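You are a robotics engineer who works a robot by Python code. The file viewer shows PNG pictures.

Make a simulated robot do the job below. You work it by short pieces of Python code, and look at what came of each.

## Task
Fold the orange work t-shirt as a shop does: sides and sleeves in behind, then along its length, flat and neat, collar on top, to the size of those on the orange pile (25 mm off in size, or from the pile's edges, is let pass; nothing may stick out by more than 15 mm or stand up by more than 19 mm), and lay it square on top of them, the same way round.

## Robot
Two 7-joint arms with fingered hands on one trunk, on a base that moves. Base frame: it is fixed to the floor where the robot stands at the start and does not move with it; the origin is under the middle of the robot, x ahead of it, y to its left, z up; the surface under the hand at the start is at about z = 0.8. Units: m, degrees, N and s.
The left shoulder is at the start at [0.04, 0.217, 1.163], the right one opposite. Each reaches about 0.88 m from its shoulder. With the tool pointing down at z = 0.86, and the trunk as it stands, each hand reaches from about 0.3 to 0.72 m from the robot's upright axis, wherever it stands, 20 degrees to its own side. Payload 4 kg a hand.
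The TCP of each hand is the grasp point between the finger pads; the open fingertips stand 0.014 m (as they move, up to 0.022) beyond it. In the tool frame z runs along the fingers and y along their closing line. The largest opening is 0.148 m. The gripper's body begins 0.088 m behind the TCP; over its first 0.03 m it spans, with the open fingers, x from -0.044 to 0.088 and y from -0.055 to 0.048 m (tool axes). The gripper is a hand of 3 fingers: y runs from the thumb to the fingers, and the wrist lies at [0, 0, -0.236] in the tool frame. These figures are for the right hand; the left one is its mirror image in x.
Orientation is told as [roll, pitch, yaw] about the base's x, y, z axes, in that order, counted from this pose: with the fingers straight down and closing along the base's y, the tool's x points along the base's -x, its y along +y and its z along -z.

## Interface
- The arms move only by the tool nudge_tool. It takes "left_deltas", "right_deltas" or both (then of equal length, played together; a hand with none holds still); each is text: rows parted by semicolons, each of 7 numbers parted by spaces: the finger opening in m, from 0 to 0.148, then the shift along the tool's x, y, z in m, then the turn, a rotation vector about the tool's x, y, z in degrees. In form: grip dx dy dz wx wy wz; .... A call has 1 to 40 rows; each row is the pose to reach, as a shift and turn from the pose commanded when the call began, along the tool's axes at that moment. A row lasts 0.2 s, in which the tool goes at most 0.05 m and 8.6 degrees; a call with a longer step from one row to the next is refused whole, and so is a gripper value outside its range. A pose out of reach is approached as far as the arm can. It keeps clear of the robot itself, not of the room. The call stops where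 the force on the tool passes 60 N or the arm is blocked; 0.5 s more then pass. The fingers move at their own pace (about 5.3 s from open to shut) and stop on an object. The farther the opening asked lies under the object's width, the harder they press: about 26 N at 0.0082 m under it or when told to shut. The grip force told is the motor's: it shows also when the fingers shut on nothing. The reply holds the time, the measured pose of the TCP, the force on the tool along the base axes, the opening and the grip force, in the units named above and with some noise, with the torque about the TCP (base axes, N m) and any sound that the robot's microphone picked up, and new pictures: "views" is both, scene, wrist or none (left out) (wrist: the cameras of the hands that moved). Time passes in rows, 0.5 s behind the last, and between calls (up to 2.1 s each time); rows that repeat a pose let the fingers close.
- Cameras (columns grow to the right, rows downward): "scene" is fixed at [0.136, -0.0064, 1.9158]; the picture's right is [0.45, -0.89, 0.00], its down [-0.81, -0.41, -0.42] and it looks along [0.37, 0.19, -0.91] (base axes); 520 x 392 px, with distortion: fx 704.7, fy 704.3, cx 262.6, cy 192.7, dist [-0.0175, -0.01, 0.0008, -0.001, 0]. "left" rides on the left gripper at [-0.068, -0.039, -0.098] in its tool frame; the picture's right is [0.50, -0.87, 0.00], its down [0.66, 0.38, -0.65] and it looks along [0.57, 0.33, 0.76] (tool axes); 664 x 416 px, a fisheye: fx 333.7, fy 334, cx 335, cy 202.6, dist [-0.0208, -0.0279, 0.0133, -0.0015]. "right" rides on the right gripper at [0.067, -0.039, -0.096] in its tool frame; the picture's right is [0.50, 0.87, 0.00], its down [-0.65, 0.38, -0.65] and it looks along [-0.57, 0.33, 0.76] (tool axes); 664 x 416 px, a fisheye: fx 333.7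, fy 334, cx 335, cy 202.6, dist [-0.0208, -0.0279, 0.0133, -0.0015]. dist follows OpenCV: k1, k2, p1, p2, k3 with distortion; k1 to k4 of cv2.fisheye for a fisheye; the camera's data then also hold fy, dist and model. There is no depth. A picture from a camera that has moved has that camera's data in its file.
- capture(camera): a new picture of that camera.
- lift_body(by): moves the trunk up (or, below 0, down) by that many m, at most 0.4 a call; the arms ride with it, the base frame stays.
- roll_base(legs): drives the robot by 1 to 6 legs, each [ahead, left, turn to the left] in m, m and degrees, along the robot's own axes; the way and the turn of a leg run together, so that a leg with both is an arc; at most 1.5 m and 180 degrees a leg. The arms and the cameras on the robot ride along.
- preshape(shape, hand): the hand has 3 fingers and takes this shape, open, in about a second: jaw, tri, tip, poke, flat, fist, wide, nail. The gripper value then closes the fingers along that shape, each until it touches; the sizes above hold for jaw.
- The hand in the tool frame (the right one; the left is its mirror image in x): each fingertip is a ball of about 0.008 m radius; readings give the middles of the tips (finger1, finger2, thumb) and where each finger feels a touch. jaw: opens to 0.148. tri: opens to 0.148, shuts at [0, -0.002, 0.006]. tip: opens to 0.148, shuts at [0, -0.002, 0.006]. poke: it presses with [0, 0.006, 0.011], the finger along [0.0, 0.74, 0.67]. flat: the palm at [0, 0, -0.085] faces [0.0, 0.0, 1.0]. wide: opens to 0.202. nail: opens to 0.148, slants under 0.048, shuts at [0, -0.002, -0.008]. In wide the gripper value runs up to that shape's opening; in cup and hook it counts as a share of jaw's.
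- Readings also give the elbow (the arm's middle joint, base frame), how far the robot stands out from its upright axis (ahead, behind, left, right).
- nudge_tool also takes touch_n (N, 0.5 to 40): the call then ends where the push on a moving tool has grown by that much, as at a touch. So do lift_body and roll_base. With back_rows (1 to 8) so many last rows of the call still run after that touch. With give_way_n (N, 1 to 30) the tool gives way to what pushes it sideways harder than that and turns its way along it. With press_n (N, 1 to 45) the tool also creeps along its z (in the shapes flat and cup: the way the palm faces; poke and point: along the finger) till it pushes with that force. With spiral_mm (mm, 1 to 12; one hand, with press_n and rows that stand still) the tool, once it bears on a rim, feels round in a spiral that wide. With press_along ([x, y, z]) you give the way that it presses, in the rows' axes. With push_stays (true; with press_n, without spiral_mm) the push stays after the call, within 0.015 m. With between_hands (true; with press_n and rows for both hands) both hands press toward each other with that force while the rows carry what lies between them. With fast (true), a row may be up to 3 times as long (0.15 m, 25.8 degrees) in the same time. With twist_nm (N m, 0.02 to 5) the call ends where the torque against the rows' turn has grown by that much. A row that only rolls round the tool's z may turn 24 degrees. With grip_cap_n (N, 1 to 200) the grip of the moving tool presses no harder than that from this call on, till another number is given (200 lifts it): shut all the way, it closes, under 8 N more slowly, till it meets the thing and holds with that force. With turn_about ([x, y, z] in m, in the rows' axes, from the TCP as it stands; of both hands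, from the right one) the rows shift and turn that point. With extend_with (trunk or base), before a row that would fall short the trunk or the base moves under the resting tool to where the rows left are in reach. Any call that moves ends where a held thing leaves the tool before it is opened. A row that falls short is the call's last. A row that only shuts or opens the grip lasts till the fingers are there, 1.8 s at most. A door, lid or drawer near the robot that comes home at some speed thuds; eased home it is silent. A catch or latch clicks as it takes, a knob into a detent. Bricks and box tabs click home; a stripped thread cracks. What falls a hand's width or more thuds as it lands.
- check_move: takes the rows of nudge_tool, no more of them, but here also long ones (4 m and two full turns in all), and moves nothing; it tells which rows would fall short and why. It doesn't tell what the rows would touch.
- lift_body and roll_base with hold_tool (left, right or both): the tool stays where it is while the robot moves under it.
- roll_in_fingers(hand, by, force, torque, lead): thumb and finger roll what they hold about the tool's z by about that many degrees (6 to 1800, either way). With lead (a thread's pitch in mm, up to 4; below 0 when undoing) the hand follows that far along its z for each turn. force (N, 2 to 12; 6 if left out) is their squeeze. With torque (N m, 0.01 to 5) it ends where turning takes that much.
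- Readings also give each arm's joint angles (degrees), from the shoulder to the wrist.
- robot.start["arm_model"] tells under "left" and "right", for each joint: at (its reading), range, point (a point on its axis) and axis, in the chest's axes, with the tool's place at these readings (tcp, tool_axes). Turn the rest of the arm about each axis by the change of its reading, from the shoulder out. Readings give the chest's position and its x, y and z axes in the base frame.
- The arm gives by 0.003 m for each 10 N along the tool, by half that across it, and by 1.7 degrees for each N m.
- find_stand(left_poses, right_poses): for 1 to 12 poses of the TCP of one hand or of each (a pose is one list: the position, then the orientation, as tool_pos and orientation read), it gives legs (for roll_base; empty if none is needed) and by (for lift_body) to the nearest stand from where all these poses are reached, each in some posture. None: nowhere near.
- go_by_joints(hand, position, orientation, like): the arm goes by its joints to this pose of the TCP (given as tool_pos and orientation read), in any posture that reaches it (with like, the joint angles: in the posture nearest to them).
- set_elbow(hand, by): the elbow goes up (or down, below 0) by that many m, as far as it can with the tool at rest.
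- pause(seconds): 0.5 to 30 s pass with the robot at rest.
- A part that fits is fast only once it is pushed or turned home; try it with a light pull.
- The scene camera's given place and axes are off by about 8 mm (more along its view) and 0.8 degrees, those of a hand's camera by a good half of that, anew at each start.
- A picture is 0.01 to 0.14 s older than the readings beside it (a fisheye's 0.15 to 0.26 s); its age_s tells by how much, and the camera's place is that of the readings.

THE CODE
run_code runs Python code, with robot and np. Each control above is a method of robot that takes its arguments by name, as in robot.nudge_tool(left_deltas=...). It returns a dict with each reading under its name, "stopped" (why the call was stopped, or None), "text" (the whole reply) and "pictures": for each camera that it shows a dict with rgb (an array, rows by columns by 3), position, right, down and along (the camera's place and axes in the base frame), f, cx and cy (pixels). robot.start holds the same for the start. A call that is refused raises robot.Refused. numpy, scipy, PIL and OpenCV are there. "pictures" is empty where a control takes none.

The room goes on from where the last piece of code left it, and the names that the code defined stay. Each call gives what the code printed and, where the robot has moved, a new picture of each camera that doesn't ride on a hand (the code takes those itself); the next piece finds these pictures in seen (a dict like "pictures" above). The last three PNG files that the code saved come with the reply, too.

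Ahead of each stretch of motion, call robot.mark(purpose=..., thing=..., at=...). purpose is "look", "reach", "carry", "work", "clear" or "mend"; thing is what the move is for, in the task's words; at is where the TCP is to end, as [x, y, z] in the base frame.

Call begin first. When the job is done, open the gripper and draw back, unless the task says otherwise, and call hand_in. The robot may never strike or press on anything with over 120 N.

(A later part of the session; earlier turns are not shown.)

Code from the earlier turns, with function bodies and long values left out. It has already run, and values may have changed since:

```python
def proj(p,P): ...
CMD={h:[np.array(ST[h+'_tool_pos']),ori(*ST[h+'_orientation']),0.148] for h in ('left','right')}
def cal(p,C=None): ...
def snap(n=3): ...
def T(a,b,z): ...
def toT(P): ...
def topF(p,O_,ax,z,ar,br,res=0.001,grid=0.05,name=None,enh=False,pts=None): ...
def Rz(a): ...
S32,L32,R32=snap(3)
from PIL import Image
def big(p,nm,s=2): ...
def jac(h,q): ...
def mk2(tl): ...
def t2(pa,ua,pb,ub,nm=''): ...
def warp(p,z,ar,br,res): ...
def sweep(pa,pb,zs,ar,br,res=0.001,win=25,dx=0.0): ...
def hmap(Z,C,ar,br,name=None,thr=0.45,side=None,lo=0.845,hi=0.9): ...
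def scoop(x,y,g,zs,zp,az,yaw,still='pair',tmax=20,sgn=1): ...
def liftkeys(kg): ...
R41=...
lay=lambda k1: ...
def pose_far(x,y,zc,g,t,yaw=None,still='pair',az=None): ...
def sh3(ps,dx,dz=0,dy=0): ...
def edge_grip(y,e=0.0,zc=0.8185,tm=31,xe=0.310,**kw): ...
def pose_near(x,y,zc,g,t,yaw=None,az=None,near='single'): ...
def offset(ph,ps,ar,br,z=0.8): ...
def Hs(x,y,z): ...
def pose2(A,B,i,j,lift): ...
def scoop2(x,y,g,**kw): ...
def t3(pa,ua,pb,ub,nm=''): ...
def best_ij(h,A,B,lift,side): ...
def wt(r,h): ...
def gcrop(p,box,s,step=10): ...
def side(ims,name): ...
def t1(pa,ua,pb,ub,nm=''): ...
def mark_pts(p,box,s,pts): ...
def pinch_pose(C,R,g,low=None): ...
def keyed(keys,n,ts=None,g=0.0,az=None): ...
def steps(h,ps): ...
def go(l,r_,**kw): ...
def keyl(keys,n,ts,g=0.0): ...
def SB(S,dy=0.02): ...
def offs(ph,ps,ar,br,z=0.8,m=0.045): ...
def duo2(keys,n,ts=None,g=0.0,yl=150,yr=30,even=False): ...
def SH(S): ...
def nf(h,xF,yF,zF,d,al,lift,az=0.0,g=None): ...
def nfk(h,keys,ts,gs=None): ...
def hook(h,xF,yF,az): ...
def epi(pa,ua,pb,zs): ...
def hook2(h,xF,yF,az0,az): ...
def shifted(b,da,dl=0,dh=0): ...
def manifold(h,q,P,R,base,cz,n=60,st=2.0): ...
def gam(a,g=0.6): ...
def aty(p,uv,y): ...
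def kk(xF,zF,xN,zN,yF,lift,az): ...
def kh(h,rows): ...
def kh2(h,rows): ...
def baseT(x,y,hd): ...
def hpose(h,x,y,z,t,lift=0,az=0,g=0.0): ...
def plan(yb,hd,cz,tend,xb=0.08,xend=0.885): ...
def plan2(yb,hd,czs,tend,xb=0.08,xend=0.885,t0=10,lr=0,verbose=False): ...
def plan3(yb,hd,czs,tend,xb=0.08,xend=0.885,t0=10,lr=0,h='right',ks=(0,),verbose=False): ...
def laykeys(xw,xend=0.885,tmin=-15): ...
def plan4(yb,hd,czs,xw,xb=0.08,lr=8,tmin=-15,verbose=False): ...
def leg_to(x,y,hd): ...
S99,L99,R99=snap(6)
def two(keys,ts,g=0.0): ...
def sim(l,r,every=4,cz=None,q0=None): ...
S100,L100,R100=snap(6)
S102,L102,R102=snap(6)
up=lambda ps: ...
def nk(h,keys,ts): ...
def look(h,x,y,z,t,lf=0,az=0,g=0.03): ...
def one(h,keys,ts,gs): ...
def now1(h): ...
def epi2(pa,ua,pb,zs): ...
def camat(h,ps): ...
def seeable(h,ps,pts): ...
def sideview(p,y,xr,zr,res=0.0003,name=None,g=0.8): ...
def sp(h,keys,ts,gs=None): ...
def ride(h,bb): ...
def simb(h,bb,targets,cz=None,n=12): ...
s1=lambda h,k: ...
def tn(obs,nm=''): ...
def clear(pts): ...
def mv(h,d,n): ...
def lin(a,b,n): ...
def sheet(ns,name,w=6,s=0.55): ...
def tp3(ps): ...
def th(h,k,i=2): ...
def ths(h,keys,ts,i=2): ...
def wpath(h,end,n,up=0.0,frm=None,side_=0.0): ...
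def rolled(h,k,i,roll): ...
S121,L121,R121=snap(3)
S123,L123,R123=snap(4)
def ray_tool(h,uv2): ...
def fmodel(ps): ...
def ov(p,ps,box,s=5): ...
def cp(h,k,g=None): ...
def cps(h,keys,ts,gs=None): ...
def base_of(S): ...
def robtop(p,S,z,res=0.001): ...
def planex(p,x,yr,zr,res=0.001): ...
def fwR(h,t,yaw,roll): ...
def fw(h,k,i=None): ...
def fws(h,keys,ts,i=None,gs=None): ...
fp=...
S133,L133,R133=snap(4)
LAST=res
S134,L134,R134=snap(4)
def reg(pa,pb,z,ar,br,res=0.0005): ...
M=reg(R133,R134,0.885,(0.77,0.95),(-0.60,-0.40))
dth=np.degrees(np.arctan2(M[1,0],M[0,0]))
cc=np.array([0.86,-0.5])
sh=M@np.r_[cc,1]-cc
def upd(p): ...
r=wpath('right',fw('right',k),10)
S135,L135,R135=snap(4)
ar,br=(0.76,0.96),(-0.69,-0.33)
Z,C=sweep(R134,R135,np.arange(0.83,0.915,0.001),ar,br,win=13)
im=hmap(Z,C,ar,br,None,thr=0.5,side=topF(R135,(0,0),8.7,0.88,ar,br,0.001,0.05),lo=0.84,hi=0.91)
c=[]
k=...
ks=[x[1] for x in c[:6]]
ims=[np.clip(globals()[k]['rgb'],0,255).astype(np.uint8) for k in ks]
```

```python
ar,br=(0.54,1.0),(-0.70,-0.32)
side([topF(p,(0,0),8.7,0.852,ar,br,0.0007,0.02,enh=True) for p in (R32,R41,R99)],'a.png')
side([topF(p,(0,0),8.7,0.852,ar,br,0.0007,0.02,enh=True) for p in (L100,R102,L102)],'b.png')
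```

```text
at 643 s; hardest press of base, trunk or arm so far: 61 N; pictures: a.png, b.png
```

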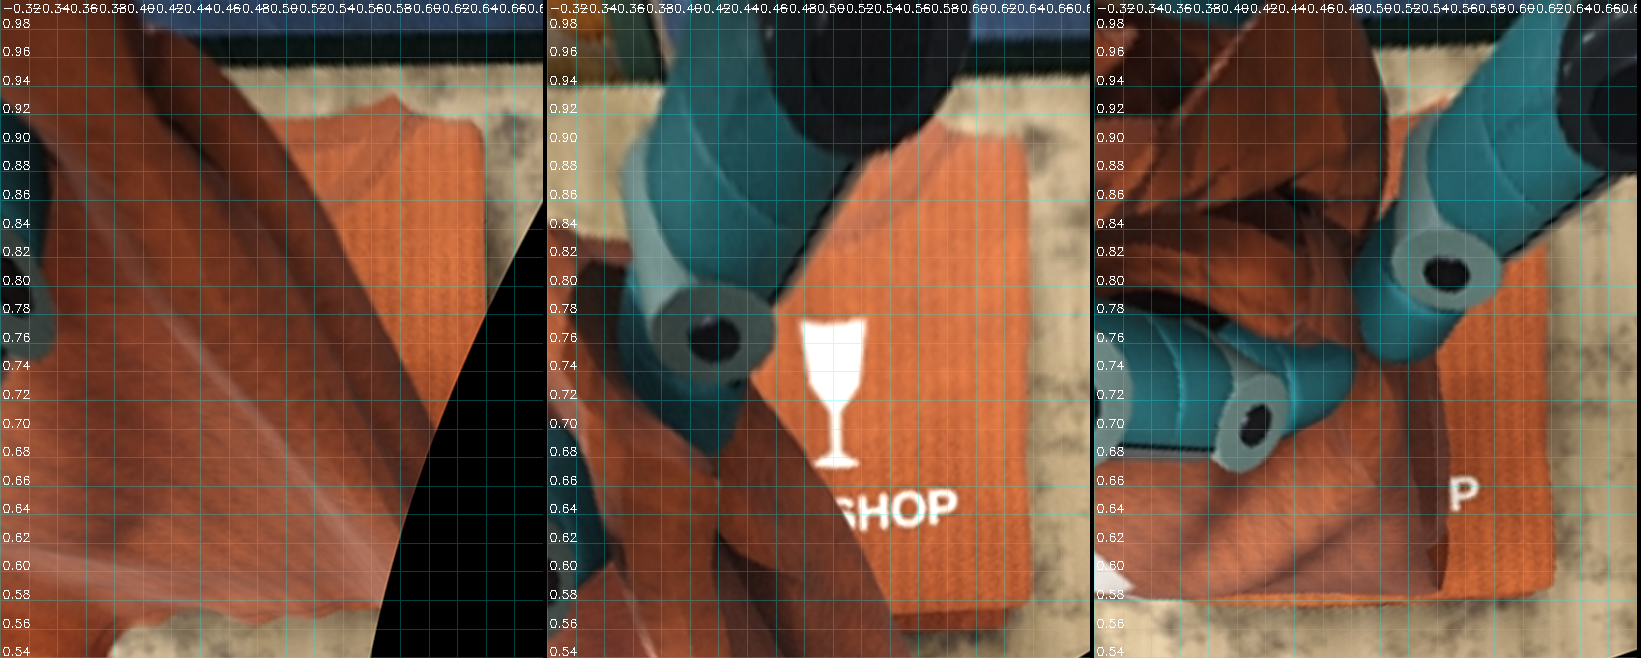

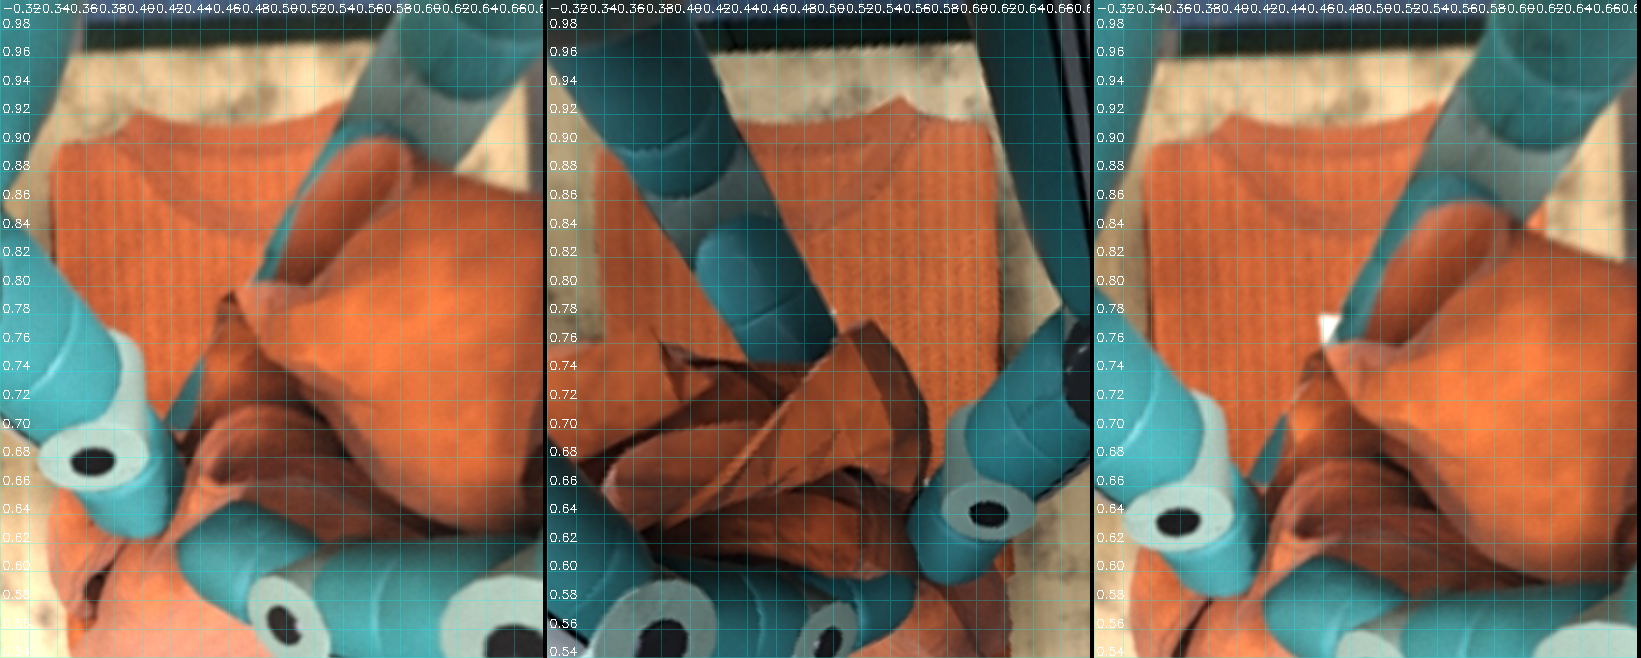

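```python
oF=[0.095,40,4,178]
print(tp3(fw('right',[0.89,-0.675,0.90]+oF,1)).round(3))
r=wpath('right',fw('right',[0.875,-0.672,0.925]+oF,1),12)
rr=fws('right',[[0.875,-0.672,0.925]+oF,[0.895,-0.672,0.885]+oF,[0.895,-0.66,0.872]+oF,[0.895,-0.615,0.872]+oF],[0,4,7,15],1)
sim(None,r+rr,every=2); print(steps('right',r+rr),seeable('right',r[-1],[(0.92,-0.66,0.87),(0.8,-0.66,0.87),(0.7,-0.66,0.87)]))
for x_,t_ in ((0.80,30),(0.80,36),(0.72,30),(0.72,22)):
    o_=[0.095,t_,6,178]; r3=wpath('right',fw('right',[x_,-0.675,0.88]+o_,1),10,frm=rr[-1]); print(x_,t_,tp3(r3[-1]).round(3).tolist(),end=' '); sim(None,r+rr+r3,every=40)
```

```text
[[ 0.964 -0.673  0.962]
 [ 0.89  -0.675  0.9  ]
 [ 0.923 -0.591  0.933]]
right j4min 25.0 err 0.0 margin 23.0 j 4 clear 0.158 end [  93.   69. -110.   43.  -90.   46.  -99.]
[0.228, 0.215, 0.199, 0.184, 0.171, 0.163, 0.158, 0.158, 0.16, 0.17, 0.179, 0.19, 0.195, 0.199]
(np.float64(0.0147), np.float64(3.25)) ([[320.0, 183.0], [251.0, 335.0], [212.0, 426.0]], [0.898, -0.608, 1.092], 'lowest tip', np.float64(0.917))
0.8 30 [[0.883, -0.67, 0.928], [0.8, -0.675, 0.88], [0.835, -0.589, 0.906]] right j4min 25.0 err 0.0 margin 23.0 j 4 clear 0.131 end [ 106.   83. -113.   59. -103.   64. -104.]
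[0.228]
0.8 36 [[0.878, -0.67, 0.937], [0.8, -0.675, 0.88], [0.833, -0.589, 0.91]] right j4min 25.0 err 0.0 margin 23.0 j 4 clear 0.117 end [ 105.   88. -112.   67. -106.   57.  -97.]
[0.228]
0.72 30 [[0.803, -0.67, 0.928], [0.72, -0.675, 0.88], [0.755, -0.589, 0.906]] right j4min 25.0 err 0.0 margin 23.0 j 4 clear 0.095 end [ 110.   99. -109.   84. -120.   72.  -94.]
[0.228]
0.72 22 [[0.809, -0.669, 0.916], [0.72, -0.675, 0.88], [0.759, -0.589, 0.899]] right j4min 25.0 err 0.0 margin 23.0 j 4 clear 0.108 end [ 112.   93. -112.   76. -118.   81. -101.]
[0.228]
at 643 s; hardest press of base, trunk or arm so far: 61 N; pictures: none, as the robot has not moved
```

```python
robot.mark(purpose="reach",thing="orange t-shirt, right hem corner",at=[float(v) for v in r[-1][0]])
res=go(None,r); S136,L136,R136=snap(4); big(R136,'b'); print(toT(np.array(res['right_elbow'])))
side([topF(p,(0,0),8.7,0.87,(0.70,0.97),(-0.71,-0.53),0.0003,0.02,enh=True) for p in (R136,upd(R123))],'a.png')
```

```text
t 646.2 stopped None
left [0.54, 0.1938, 0.9842] [24.7, 0.0, -127.2] F [-0.6, -0.2, -0.5] gap 0.0966 gf 0.1 q [95.6, 18.1, -86.8, 66.8, -101.2, 89.1, 123.6]
   tips [[-0.0486, 0.0293, 0.0066], [0.0488, 0.0279, 0.0065], [-0.0005, -0.0572, 0.0056]] elbow [0.178, 0.261, 1.168]
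right [0.9932, -0.4988, 0.9622] [-1.8, 40.0, -169.9] F [1.9, -2.5, 1.5] gap 0.0949 gf 0.0 q [104.6, 77.1, -108.7, 47.4, -97.8, 56.8, -105.9]
   tips [[0.0481, 0.0287, 0.0057], [-0.0484, 0.0275, 0.0065], [0.0002, -0.0551, 0.0064]] elbow [0.561, -0.556, 1.149]
base [0.0743, -0.2266, 41.1] chest [0.0836, -0.2243, 1.1303]
   right joints allow a turn about the tool's z of [280.0, -60.0]
   hardest press of base, trunk or arm so far 61 N
   stops so far 1
[ 0.47044405 -0.63445992  1.149     ]
at 646 s; hardest press of base, trunk or arm so far: 61 N; pictures: scene, b.png, a.png
```

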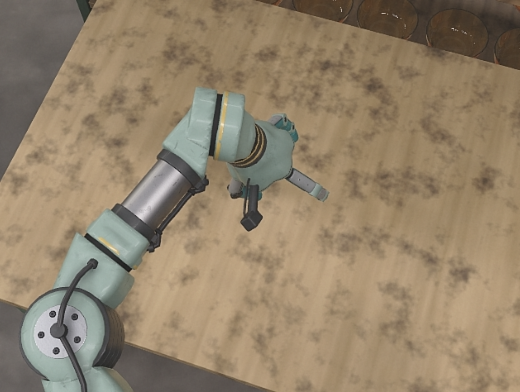

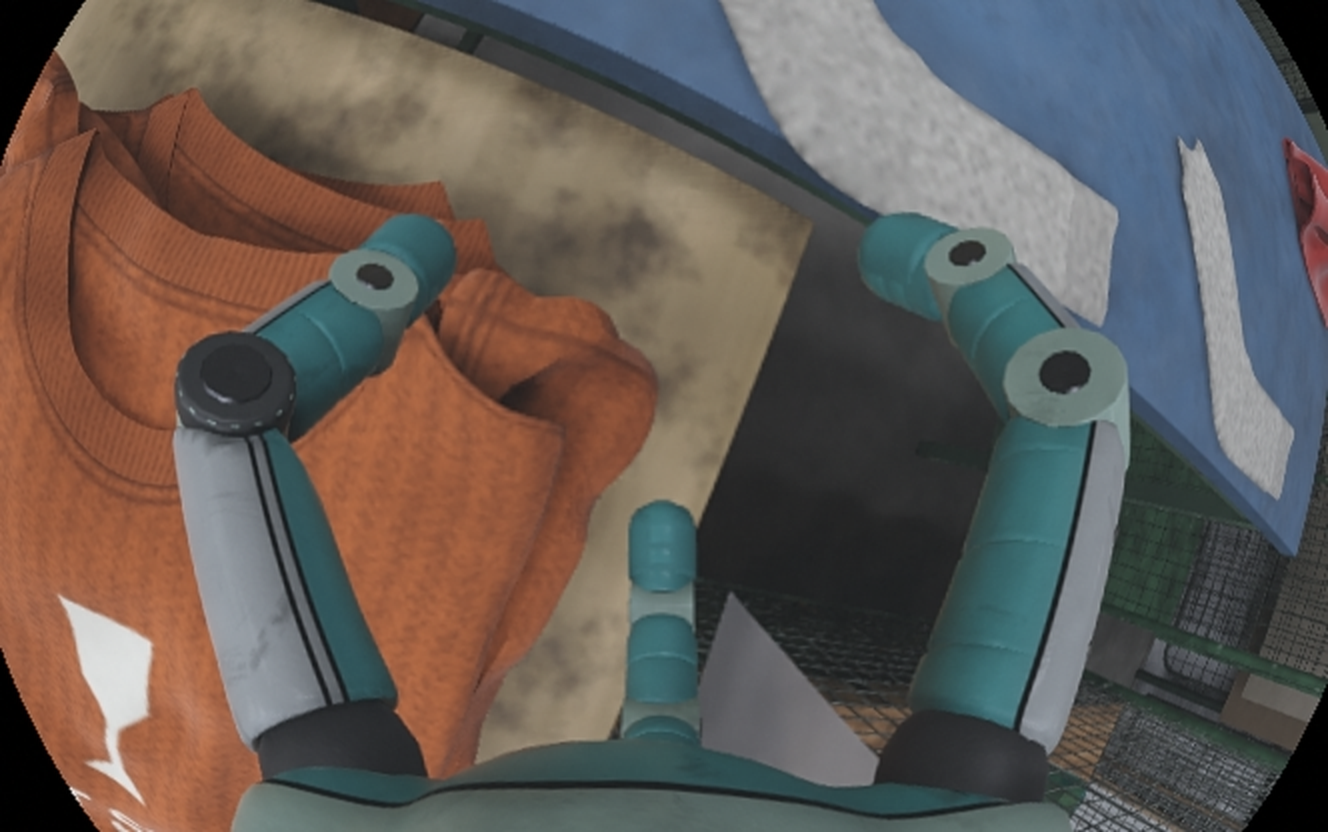

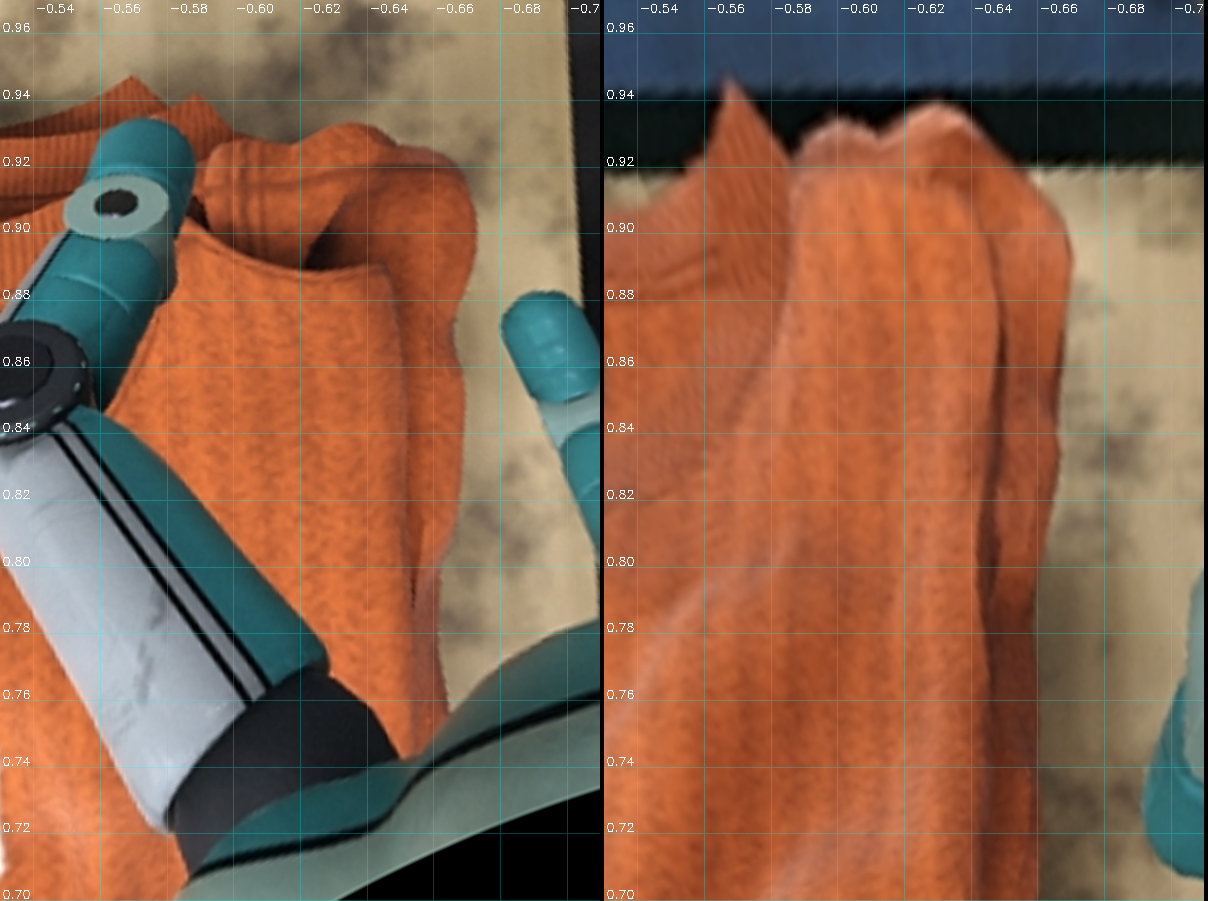

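```python
tn([(R135,(903,540)),(R136,(500,398))],'crease'); tn([(R135,(955,540)),(R136,(560,428))],'shoulder R'); tn([(R135,(940,444)),(R136,(590,302))],'hem peak'); tn([(R135,(985,468)),(R136,(645,365))],'hem outer')
ar,br=(0.80,0.95),(-0.69,-0.56)
Z,C=sweep(upd(R121),R136,np.arange(0.84,0.91,0.001),ar,br,win=11)
Z2,C2=sweep(R135,R136,np.arange(0.84,0.91,0.001),ar,br,win=11)
im=np.hstack([hmap(Z,C,ar,br,None,thr=0.5,lo=0.84,hi=0.91),hmap(Z2,C2,ar,br,None,thr=0.5,side=topF(R136,(0,0),8.7,0.875,ar,br,0.001,0.02),lo=0.84,hi=0.91)]); Image.fromarray(im).resize((im.shape[1]*2,im.shape[0]*2)).save('c.png')
```

```text
crease [ 0.891 -0.621  0.87 ] 0.3
shoulder R [ 0.89  -0.643  0.877] 0.2
hem peak [ 0.931 -0.633  0.881] 0.2
hem outer [ 0.921 -0.661  0.87 ] 1.4
at 646 s; hardest press of base, trunk or arm so far: 61 N; pictures: c.png
```

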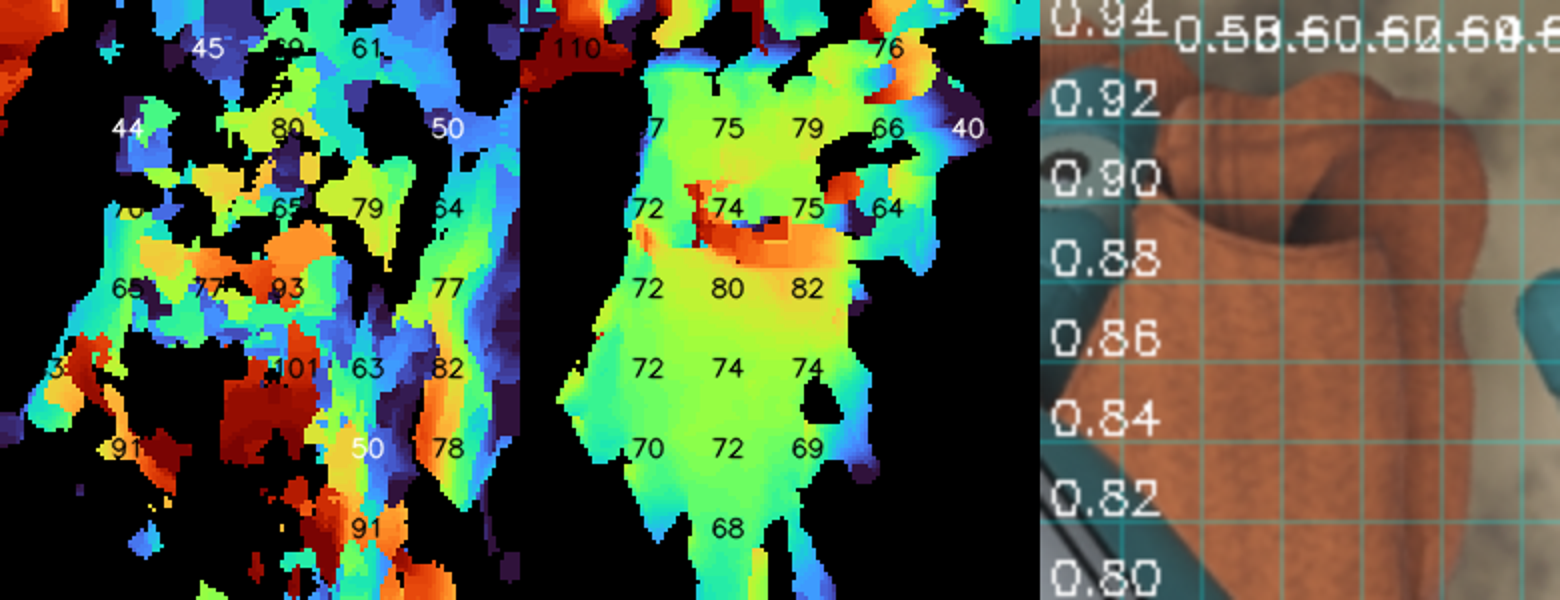

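```python
oF=[0.095,40,6,178]
rr=fws('right',[[0.875,-0.672,0.925,0.095,40,4,178],[0.878,-0.668,0.885]+oF,[0.88,-0.662,0.866]+oF,[0.88,-0.645,0.867]+oF,[0.88,-0.615,0.869]+oF],[0,4,7,11,17],1)
sim(None,rr,every=2)
robot.mark(purpose="work",thing="orange t-shirt, right side fold",at=[float(v) for v in rr[-1][0]])
res=go(None,rr[:11],quiet=True); print(res['right_ft_force'],res.get('right_touch'),wt(res,'right')[1]); S137,L137,R137=snap(3); big(R137,'a')
```

```text
right j4min 39.0 err 0.0 margin 37.0 j 3 clear 0.157 end [  95.   73. -110.   51.  -94.   46.  -96.]
[0.157, 0.157, 0.159, 0.164, 0.171, 0.173, 0.176, 0.179, 0.183]
[2.3, -5.5, 2.1] None [ 0.8802 -0.6476  0.868 ]
at 649 s; hardest press of base, trunk or arm so far: 61 N; pictures: scene, a.png
```

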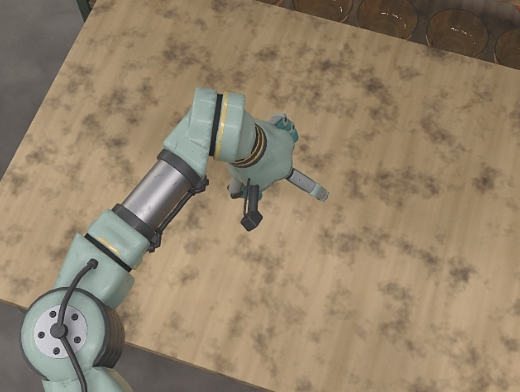

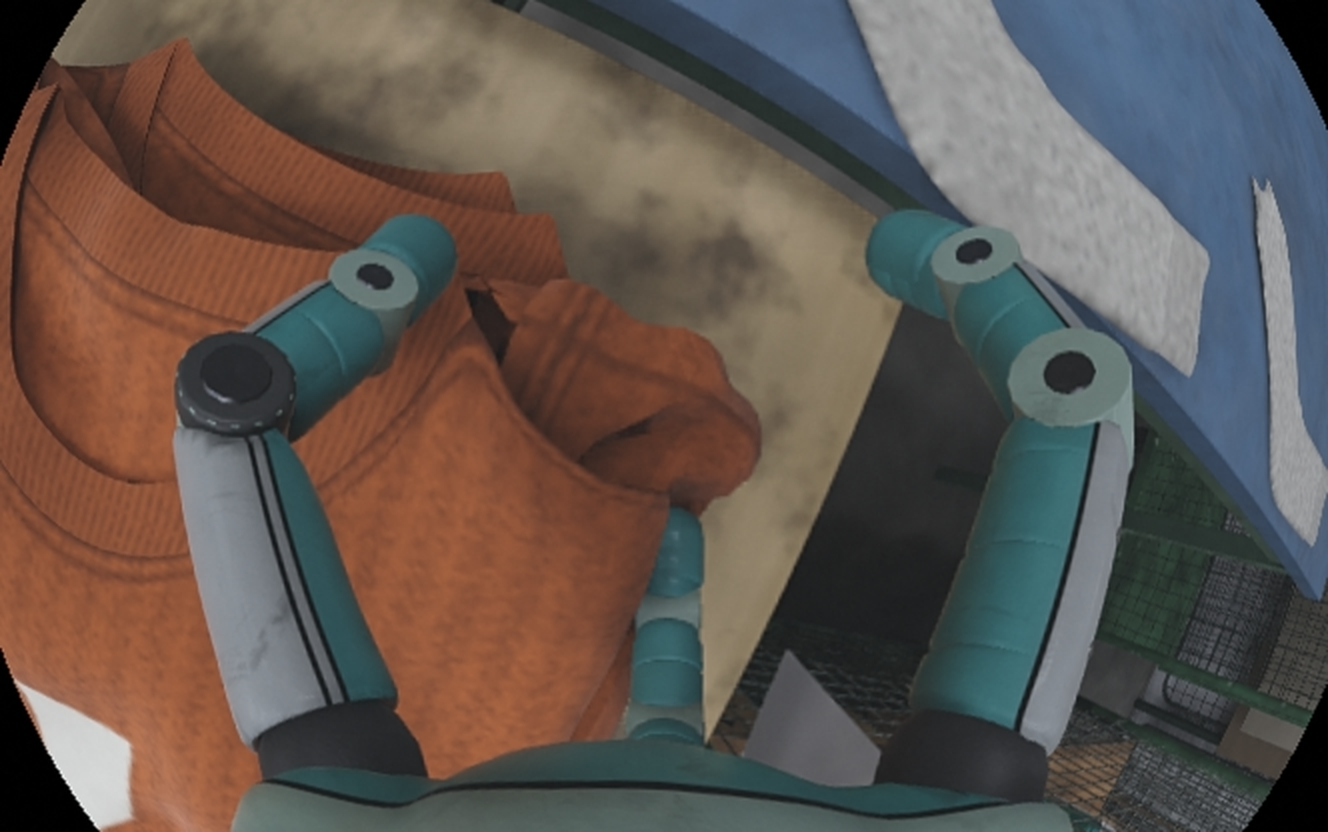

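```python
side([topF(p,(0,0),8.7,0.87,(0.78,0.97),(-0.71,-0.42),0.0004,0.02,enh=True) for p in (R136,R137)],'a.png')
tn([(R136,(190,88)),(R137,(184,39))],'pile tip L'); tn([(R136,(440,183)),(R137,(500,172))],'pile2 tip R'); tn([(R136,(485,221)),(R137,(550,214))],'pile tip R'); tn([(R136,(96,129)),(R137,(52,84))],'collar tip L'); print(LAST['text'][:900])
```

```text
pile tip L [ 0.936 -0.472  0.891] 0.7
pile2 tip R [ 0.963 -0.557  0.801] 2.2
pile tip R [ 0.962 -0.582  0.781] 4.0
collar tip L [ 0.909 -0.467  0.924] 0.4
time_s: 649.0
left_tool_pos: [0.5401, 0.1937, 0.9842]
left_orientation: [24.7, 0.0, -127.2]
left_ft_force: [-0.6, -0.1, -0.8]
left_ft_torque: [-0.04, -0.14, 0.06]
left_finger_gap: 0.0966
left_gripper_force: 0.0
left_shape: jaw
left_fingertips: [[-0.0486, 0.0293, 0.0066], [0.0488, 0.0279, 0.0065], [-0.0005, -0.0572, 0.0056]]
left_joint angles: [95.6, 18.1, -86.8, 66.8, -101.2, 89.1, 123.6]
left_elbow: [0.179, 0.261, 1.168]
right_tool_pos: [0.9938, -0.471, 0.904]
right_orientation: [-1.6, 39.8, -167.9]
right_ft_force: [2.3, -5.5, 2.1]
right_ft_torque: [0.27, 0.39, 0.5]
right_finger_gap: 0.096
right_gripper_force: 0.1
right_shape: jaw
right_fingertips: [[0.0481, 0.0287, 0.0057], [-0.0482, 0.03, 0.0059], [0.0002, -0.0551, 0.0064]]
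right_joint angles: [93.9, 75.3, -107.5, 48.6, -91.1, 47.0, -102.3]
right_elbow: [0.569, -0.545, 1.13]
right joints allow a turn about the tool's z of: [270.0, -70
at 649 s; hardest press of base, trunk or arm so far: 61 N; pictures: a.png
```

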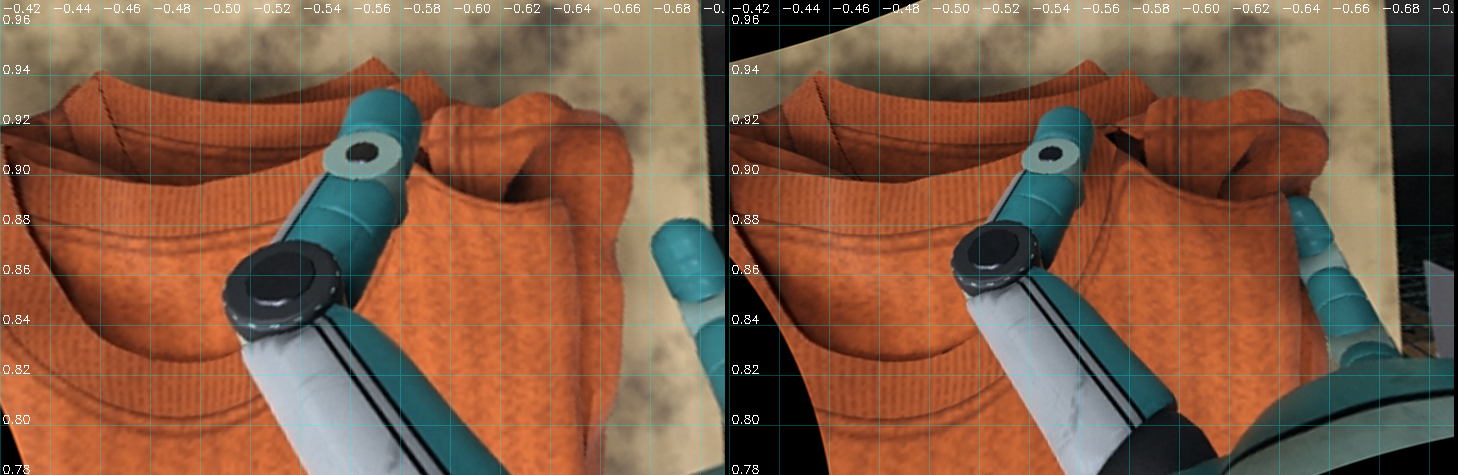

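```python
rr=fws('right',[[0.88,-0.645,0.867]+oF,[0.88,-0.633,0.870]+oF,[0.88,-0.618,0.871]+oF],[0,3,6],1)
res=go(None,rr,quiet=True); print(res['right_ft_force'],res.get('right_touch'),wt(res,'right')[1]); S138,L138,R138=snap(3); big(R138,'b')
side([topF(p,(0,0),8.7,0.87,(0.78,0.97),(-0.71,-0.42),0.0004,0.02,enh=True) for p in (R137,R138)],'a.png')
```

```text
[2.2, -3.9, 1.6] None [ 0.8806 -0.6165  0.871 ]
at 651 s; hardest press of base, trunk or arm so far: 61 N; pictures: scene, b.png, a.png
```

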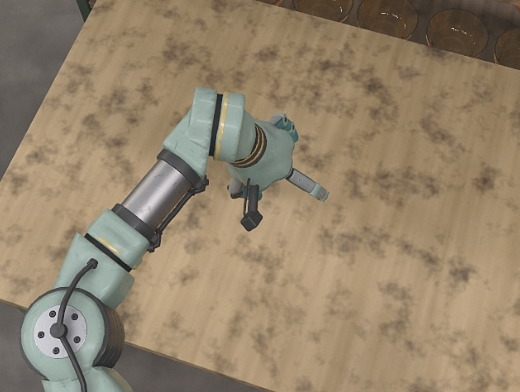

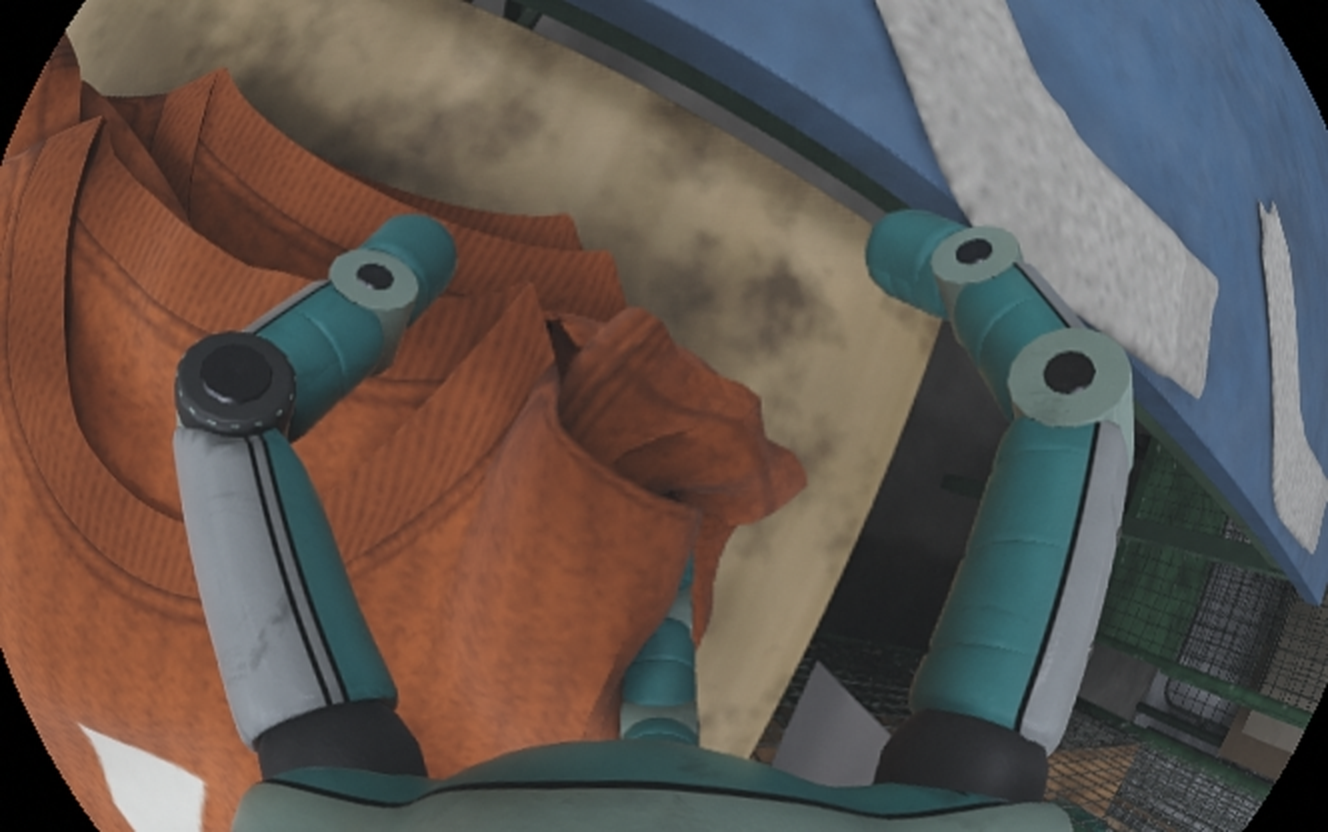

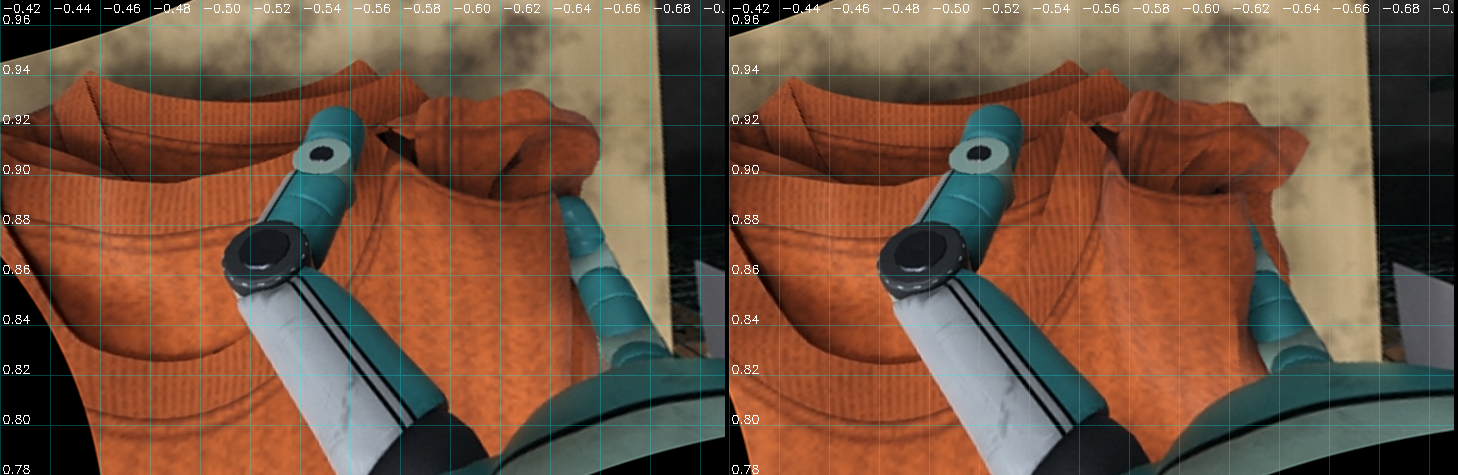

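```python
oG=[0.11,24,6,172]
rr=fws('right',[[0.88,-0.618,0.871]+oF,[0.879,-0.624,0.882]+oF,[0.872,-0.672,0.890]+oF,[0.82,-0.676,0.905,0.103,32,6,175],[0.762,-0.666,0.895]+oG],[0,2,8,13,18],1)
r4=fws('right',[[0.762,-0.666,0.895]+oG,[0.76,-0.661,0.868]+oG,[0.76,-0.645,0.869]+oG,[0.76,-0.622,0.871]+oG],[0,4,7,12],1)
sim(None,rr+r4,every=2); print(tp3(r4[-1]).round(3))
robot.mark(purpose="reach",thing="orange t-shirt, right side fold",at=[float(v) for v in rr[-1][0]])
res=go(None,rr); print(toT(np.array(res['right_elbow']))); S139,L139,R139=snap(3); big(R139,'b')
side([topF(p,(0,0),8.7,0.87,(0.66,0.97),(-0.71,-0.50),0.0004,0.02,enh=True) for p in (R136,R139)],'a.png')
```

```text
right j4min 43.0 err 0.0 margin 29.0 j 3 clear 0.131 end [ 110.   83. -118.   70. -111.   71.  -87.]
[0.18, 0.175, 0.167, 0.158, 0.153, 0.147, 0.141, 0.136, 0.133, 0.131, 0.132, 0.134, 0.139, 0.143, 0.147]
[[ 0.86  -0.627  0.915]
 [ 0.76  -0.622  0.871]
 [ 0.812 -0.53   0.898]]
t 655.2 stopped None
left [0.54, 0.1938, 0.9841] [24.7, 0.0, -127.2] F [-0.7, 0.1, -0.7] gap 0.0966 gf 0.0 q [95.5, 18.0, -86.7, 66.7, -101.3, 89.2, 123.6]
   tips [[-0.0486, 0.0293, 0.0066], [0.0488, 0.0279, 0.0065], [-0.0005, -0.0572, 0.0056]] elbow [0.179, 0.261, 1.167]
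right [0.8965, -0.5067, 0.9249] [-3.4, 23.9, -174.2] F [1.9, -1.4, 0.7] gap 0.1098 gf 0.0 q [112.2, 86.2, -112.1, 66.4, -114.0, 78.4, -97.2]
   tips [[0.055, 0.0312, 0.0053], [-0.0548, 0.0311, 0.0061], [-0.0006, -0.063, 0.0053]] elbow [0.528, -0.602, 1.14]
base [0.0743, -0.2266, 41.1] chest [0.0834, -0.2244, 1.1304]
   right joints allow a turn about the tool's z of [270.0, -70.0]
   hardest press of base, trunk or arm so far 61 N
   stops so far 1
[ 0.43086576 -0.67493903  1.14      ]
at 655 s; hardest press of base, trunk or arm so far: 61 N; pictures: scene, b.png, a.png
```

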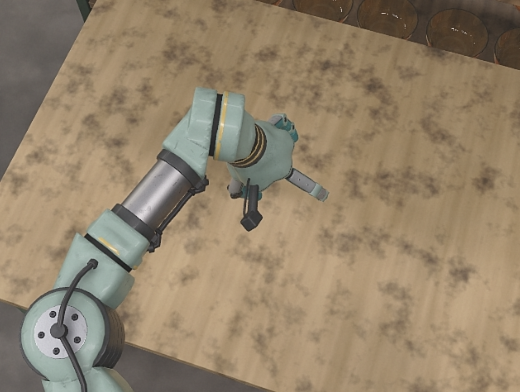

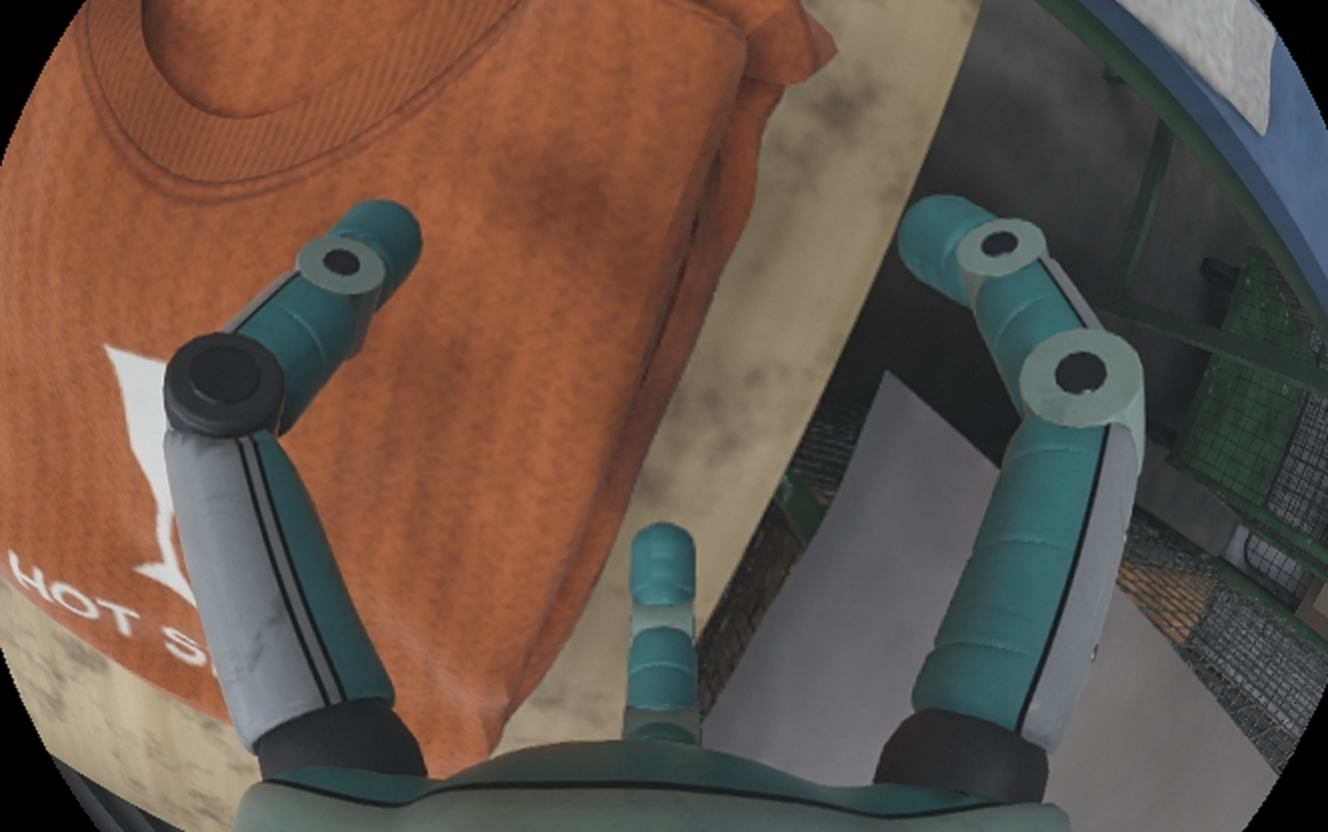

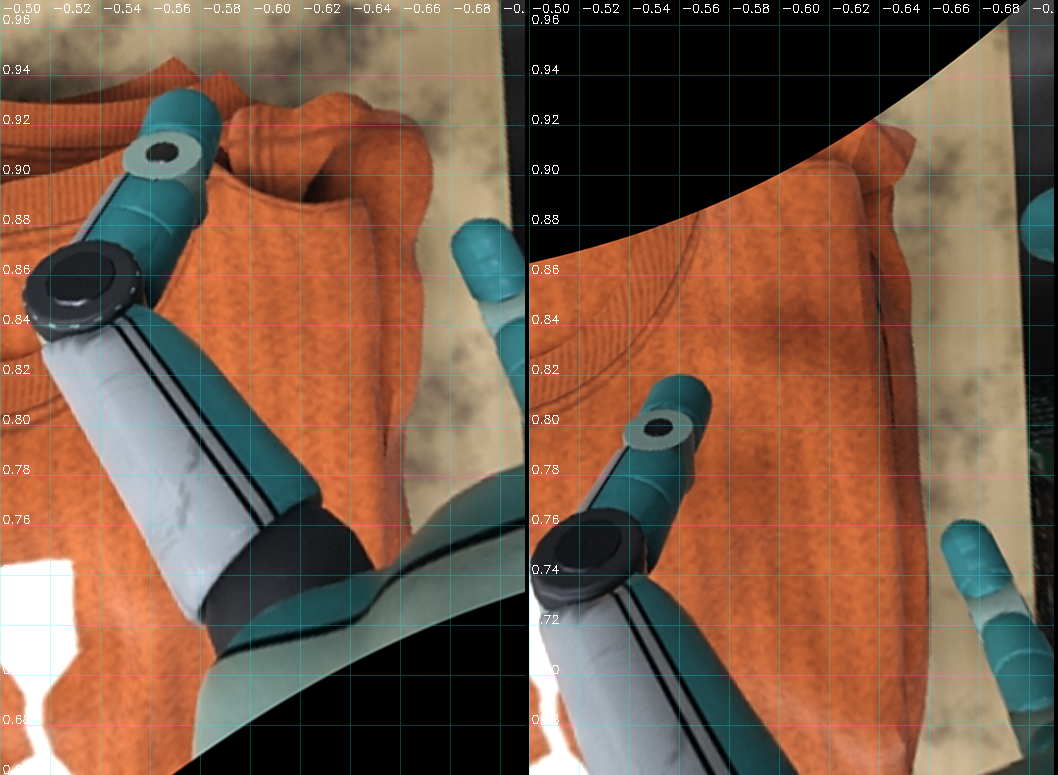

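```python
r4=fws('right',[[0.762,-0.666,0.895]+oG,[0.748,-0.667,0.878]+oG,[0.745,-0.661,0.866]+oG,[0.745,-0.645,0.869]+oG,[0.745,-0.622,0.872]+oG],[0,3,5,9,14],1)
sim(None,r4,every=2)
robot.mark(purpose="work",thing="orange t-shirt, right side fold",at=[float(v) for v in r4[-1][0]])
res=go(None,r4[:9],quiet=True); print(res['right_ft_force'],res.get('right_touch'),wt(res,'right')[1]); S140,L140,R140=snap(3); big(R140,'b')
side([topF(p,(0,0),8.7,0.87,(0.66,0.92),(-0.71,-0.44),0.0004,0.02,enh=True) for p in (R139,R140)],'a.png')
```

```text
right j4min 65.0 err 0.0 margin 33.0 j 3 clear 0.123 end [ 109.   86. -114.   75. -115.   74.  -86.]
[0.128, 0.123, 0.125, 0.128, 0.131, 0.135, 0.137]
[1.6, -2.1, 0.7] None [ 0.7449 -0.6447  0.8703]
at 658 s; hardest press of base, trunk or arm so far: 61 N; pictures: scene, b.png, a.png
```

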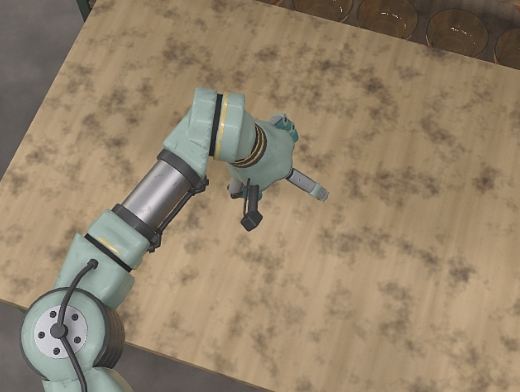

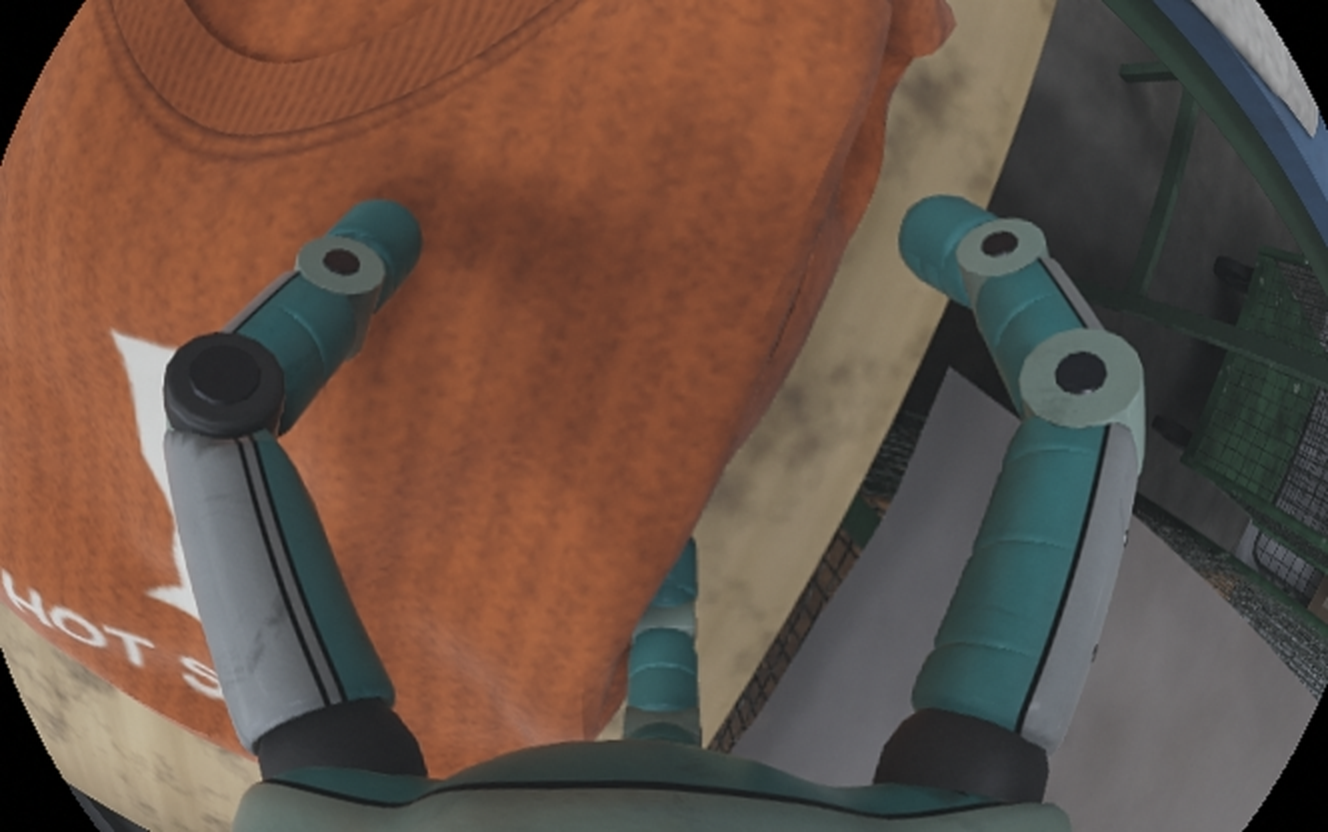

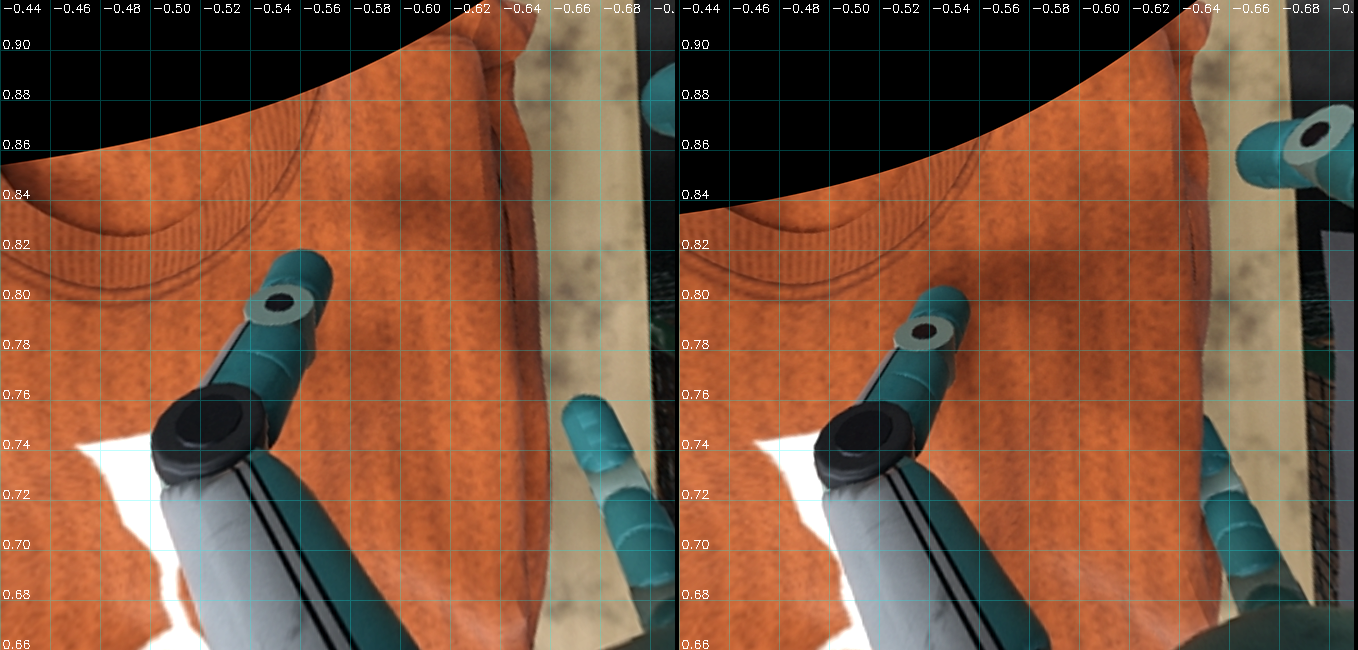

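```python
r5=r4[9:]+fws('right',[[0.745,-0.622,0.872]+oG,[0.745,-0.628,0.883]+oG,[0.745,-0.668,0.888]+oG,[0.755,-0.672,0.915]+oG],[0,2,7,10],1)
sim(None,r5,every=2)
res=go(None,r5); S141,L141,R141=snap(3); big(R141,'b')
side([topF(p,(0,0),8.7,0.87,(0.66,0.92),(-0.71,-0.44),0.0004,0.02,enh=True) for p in (R139,R141)],'a.png')
```

```text
right j4min 64.0 err 0.0 margin 34.0 j 3 clear 0.121 end [ 113.   86. -110.   64. -115.   82. -101.]
[0.133, 0.136, 0.138, 0.136, 0.131, 0.123, 0.121, 0.125]
t 661.0 stopped None
left [0.5401, 0.1939, 0.984] [24.7, 0.0, -127.2] F [-0.8, 0.0, -0.6] gap 0.0966 gf 0.2 q [95.5, 18.0, -86.7, 66.7, -101.3, 89.2, 123.6]
   tips [[-0.0486, 0.0293, 0.0066], [0.0488, 0.0279, 0.0065], [-0.0005, -0.0572, 0.0056]] elbow [0.179, 0.261, 1.167]
right [0.8904, -0.5132, 0.945] [-3.4, 23.9, -174.0] F [1.4, -1.4, 0.6] gap 0.1103 gf 0.0 q [111.9, 87.6, -106.7, 67.6, -118.3, 84.1, -99.8]
   tips [[0.055, 0.0312, 0.0053], [-0.0546, 0.0308, 0.006], [-0.0006, -0.063, 0.0053]] elbow [0.522, -0.608, 1.14]
base [0.0743, -0.2266, 41.1] chest [0.0834, -0.2242, 1.1304]
   right joints allow a turn about the tool's z of [270.0, -70.0]
   hardest press of base, trunk or arm so far 61 N
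   stops so far 1
at 661 s; hardest press of base, trunk or arm so far: 61 N; pictures: scene, b.png, a.png
```

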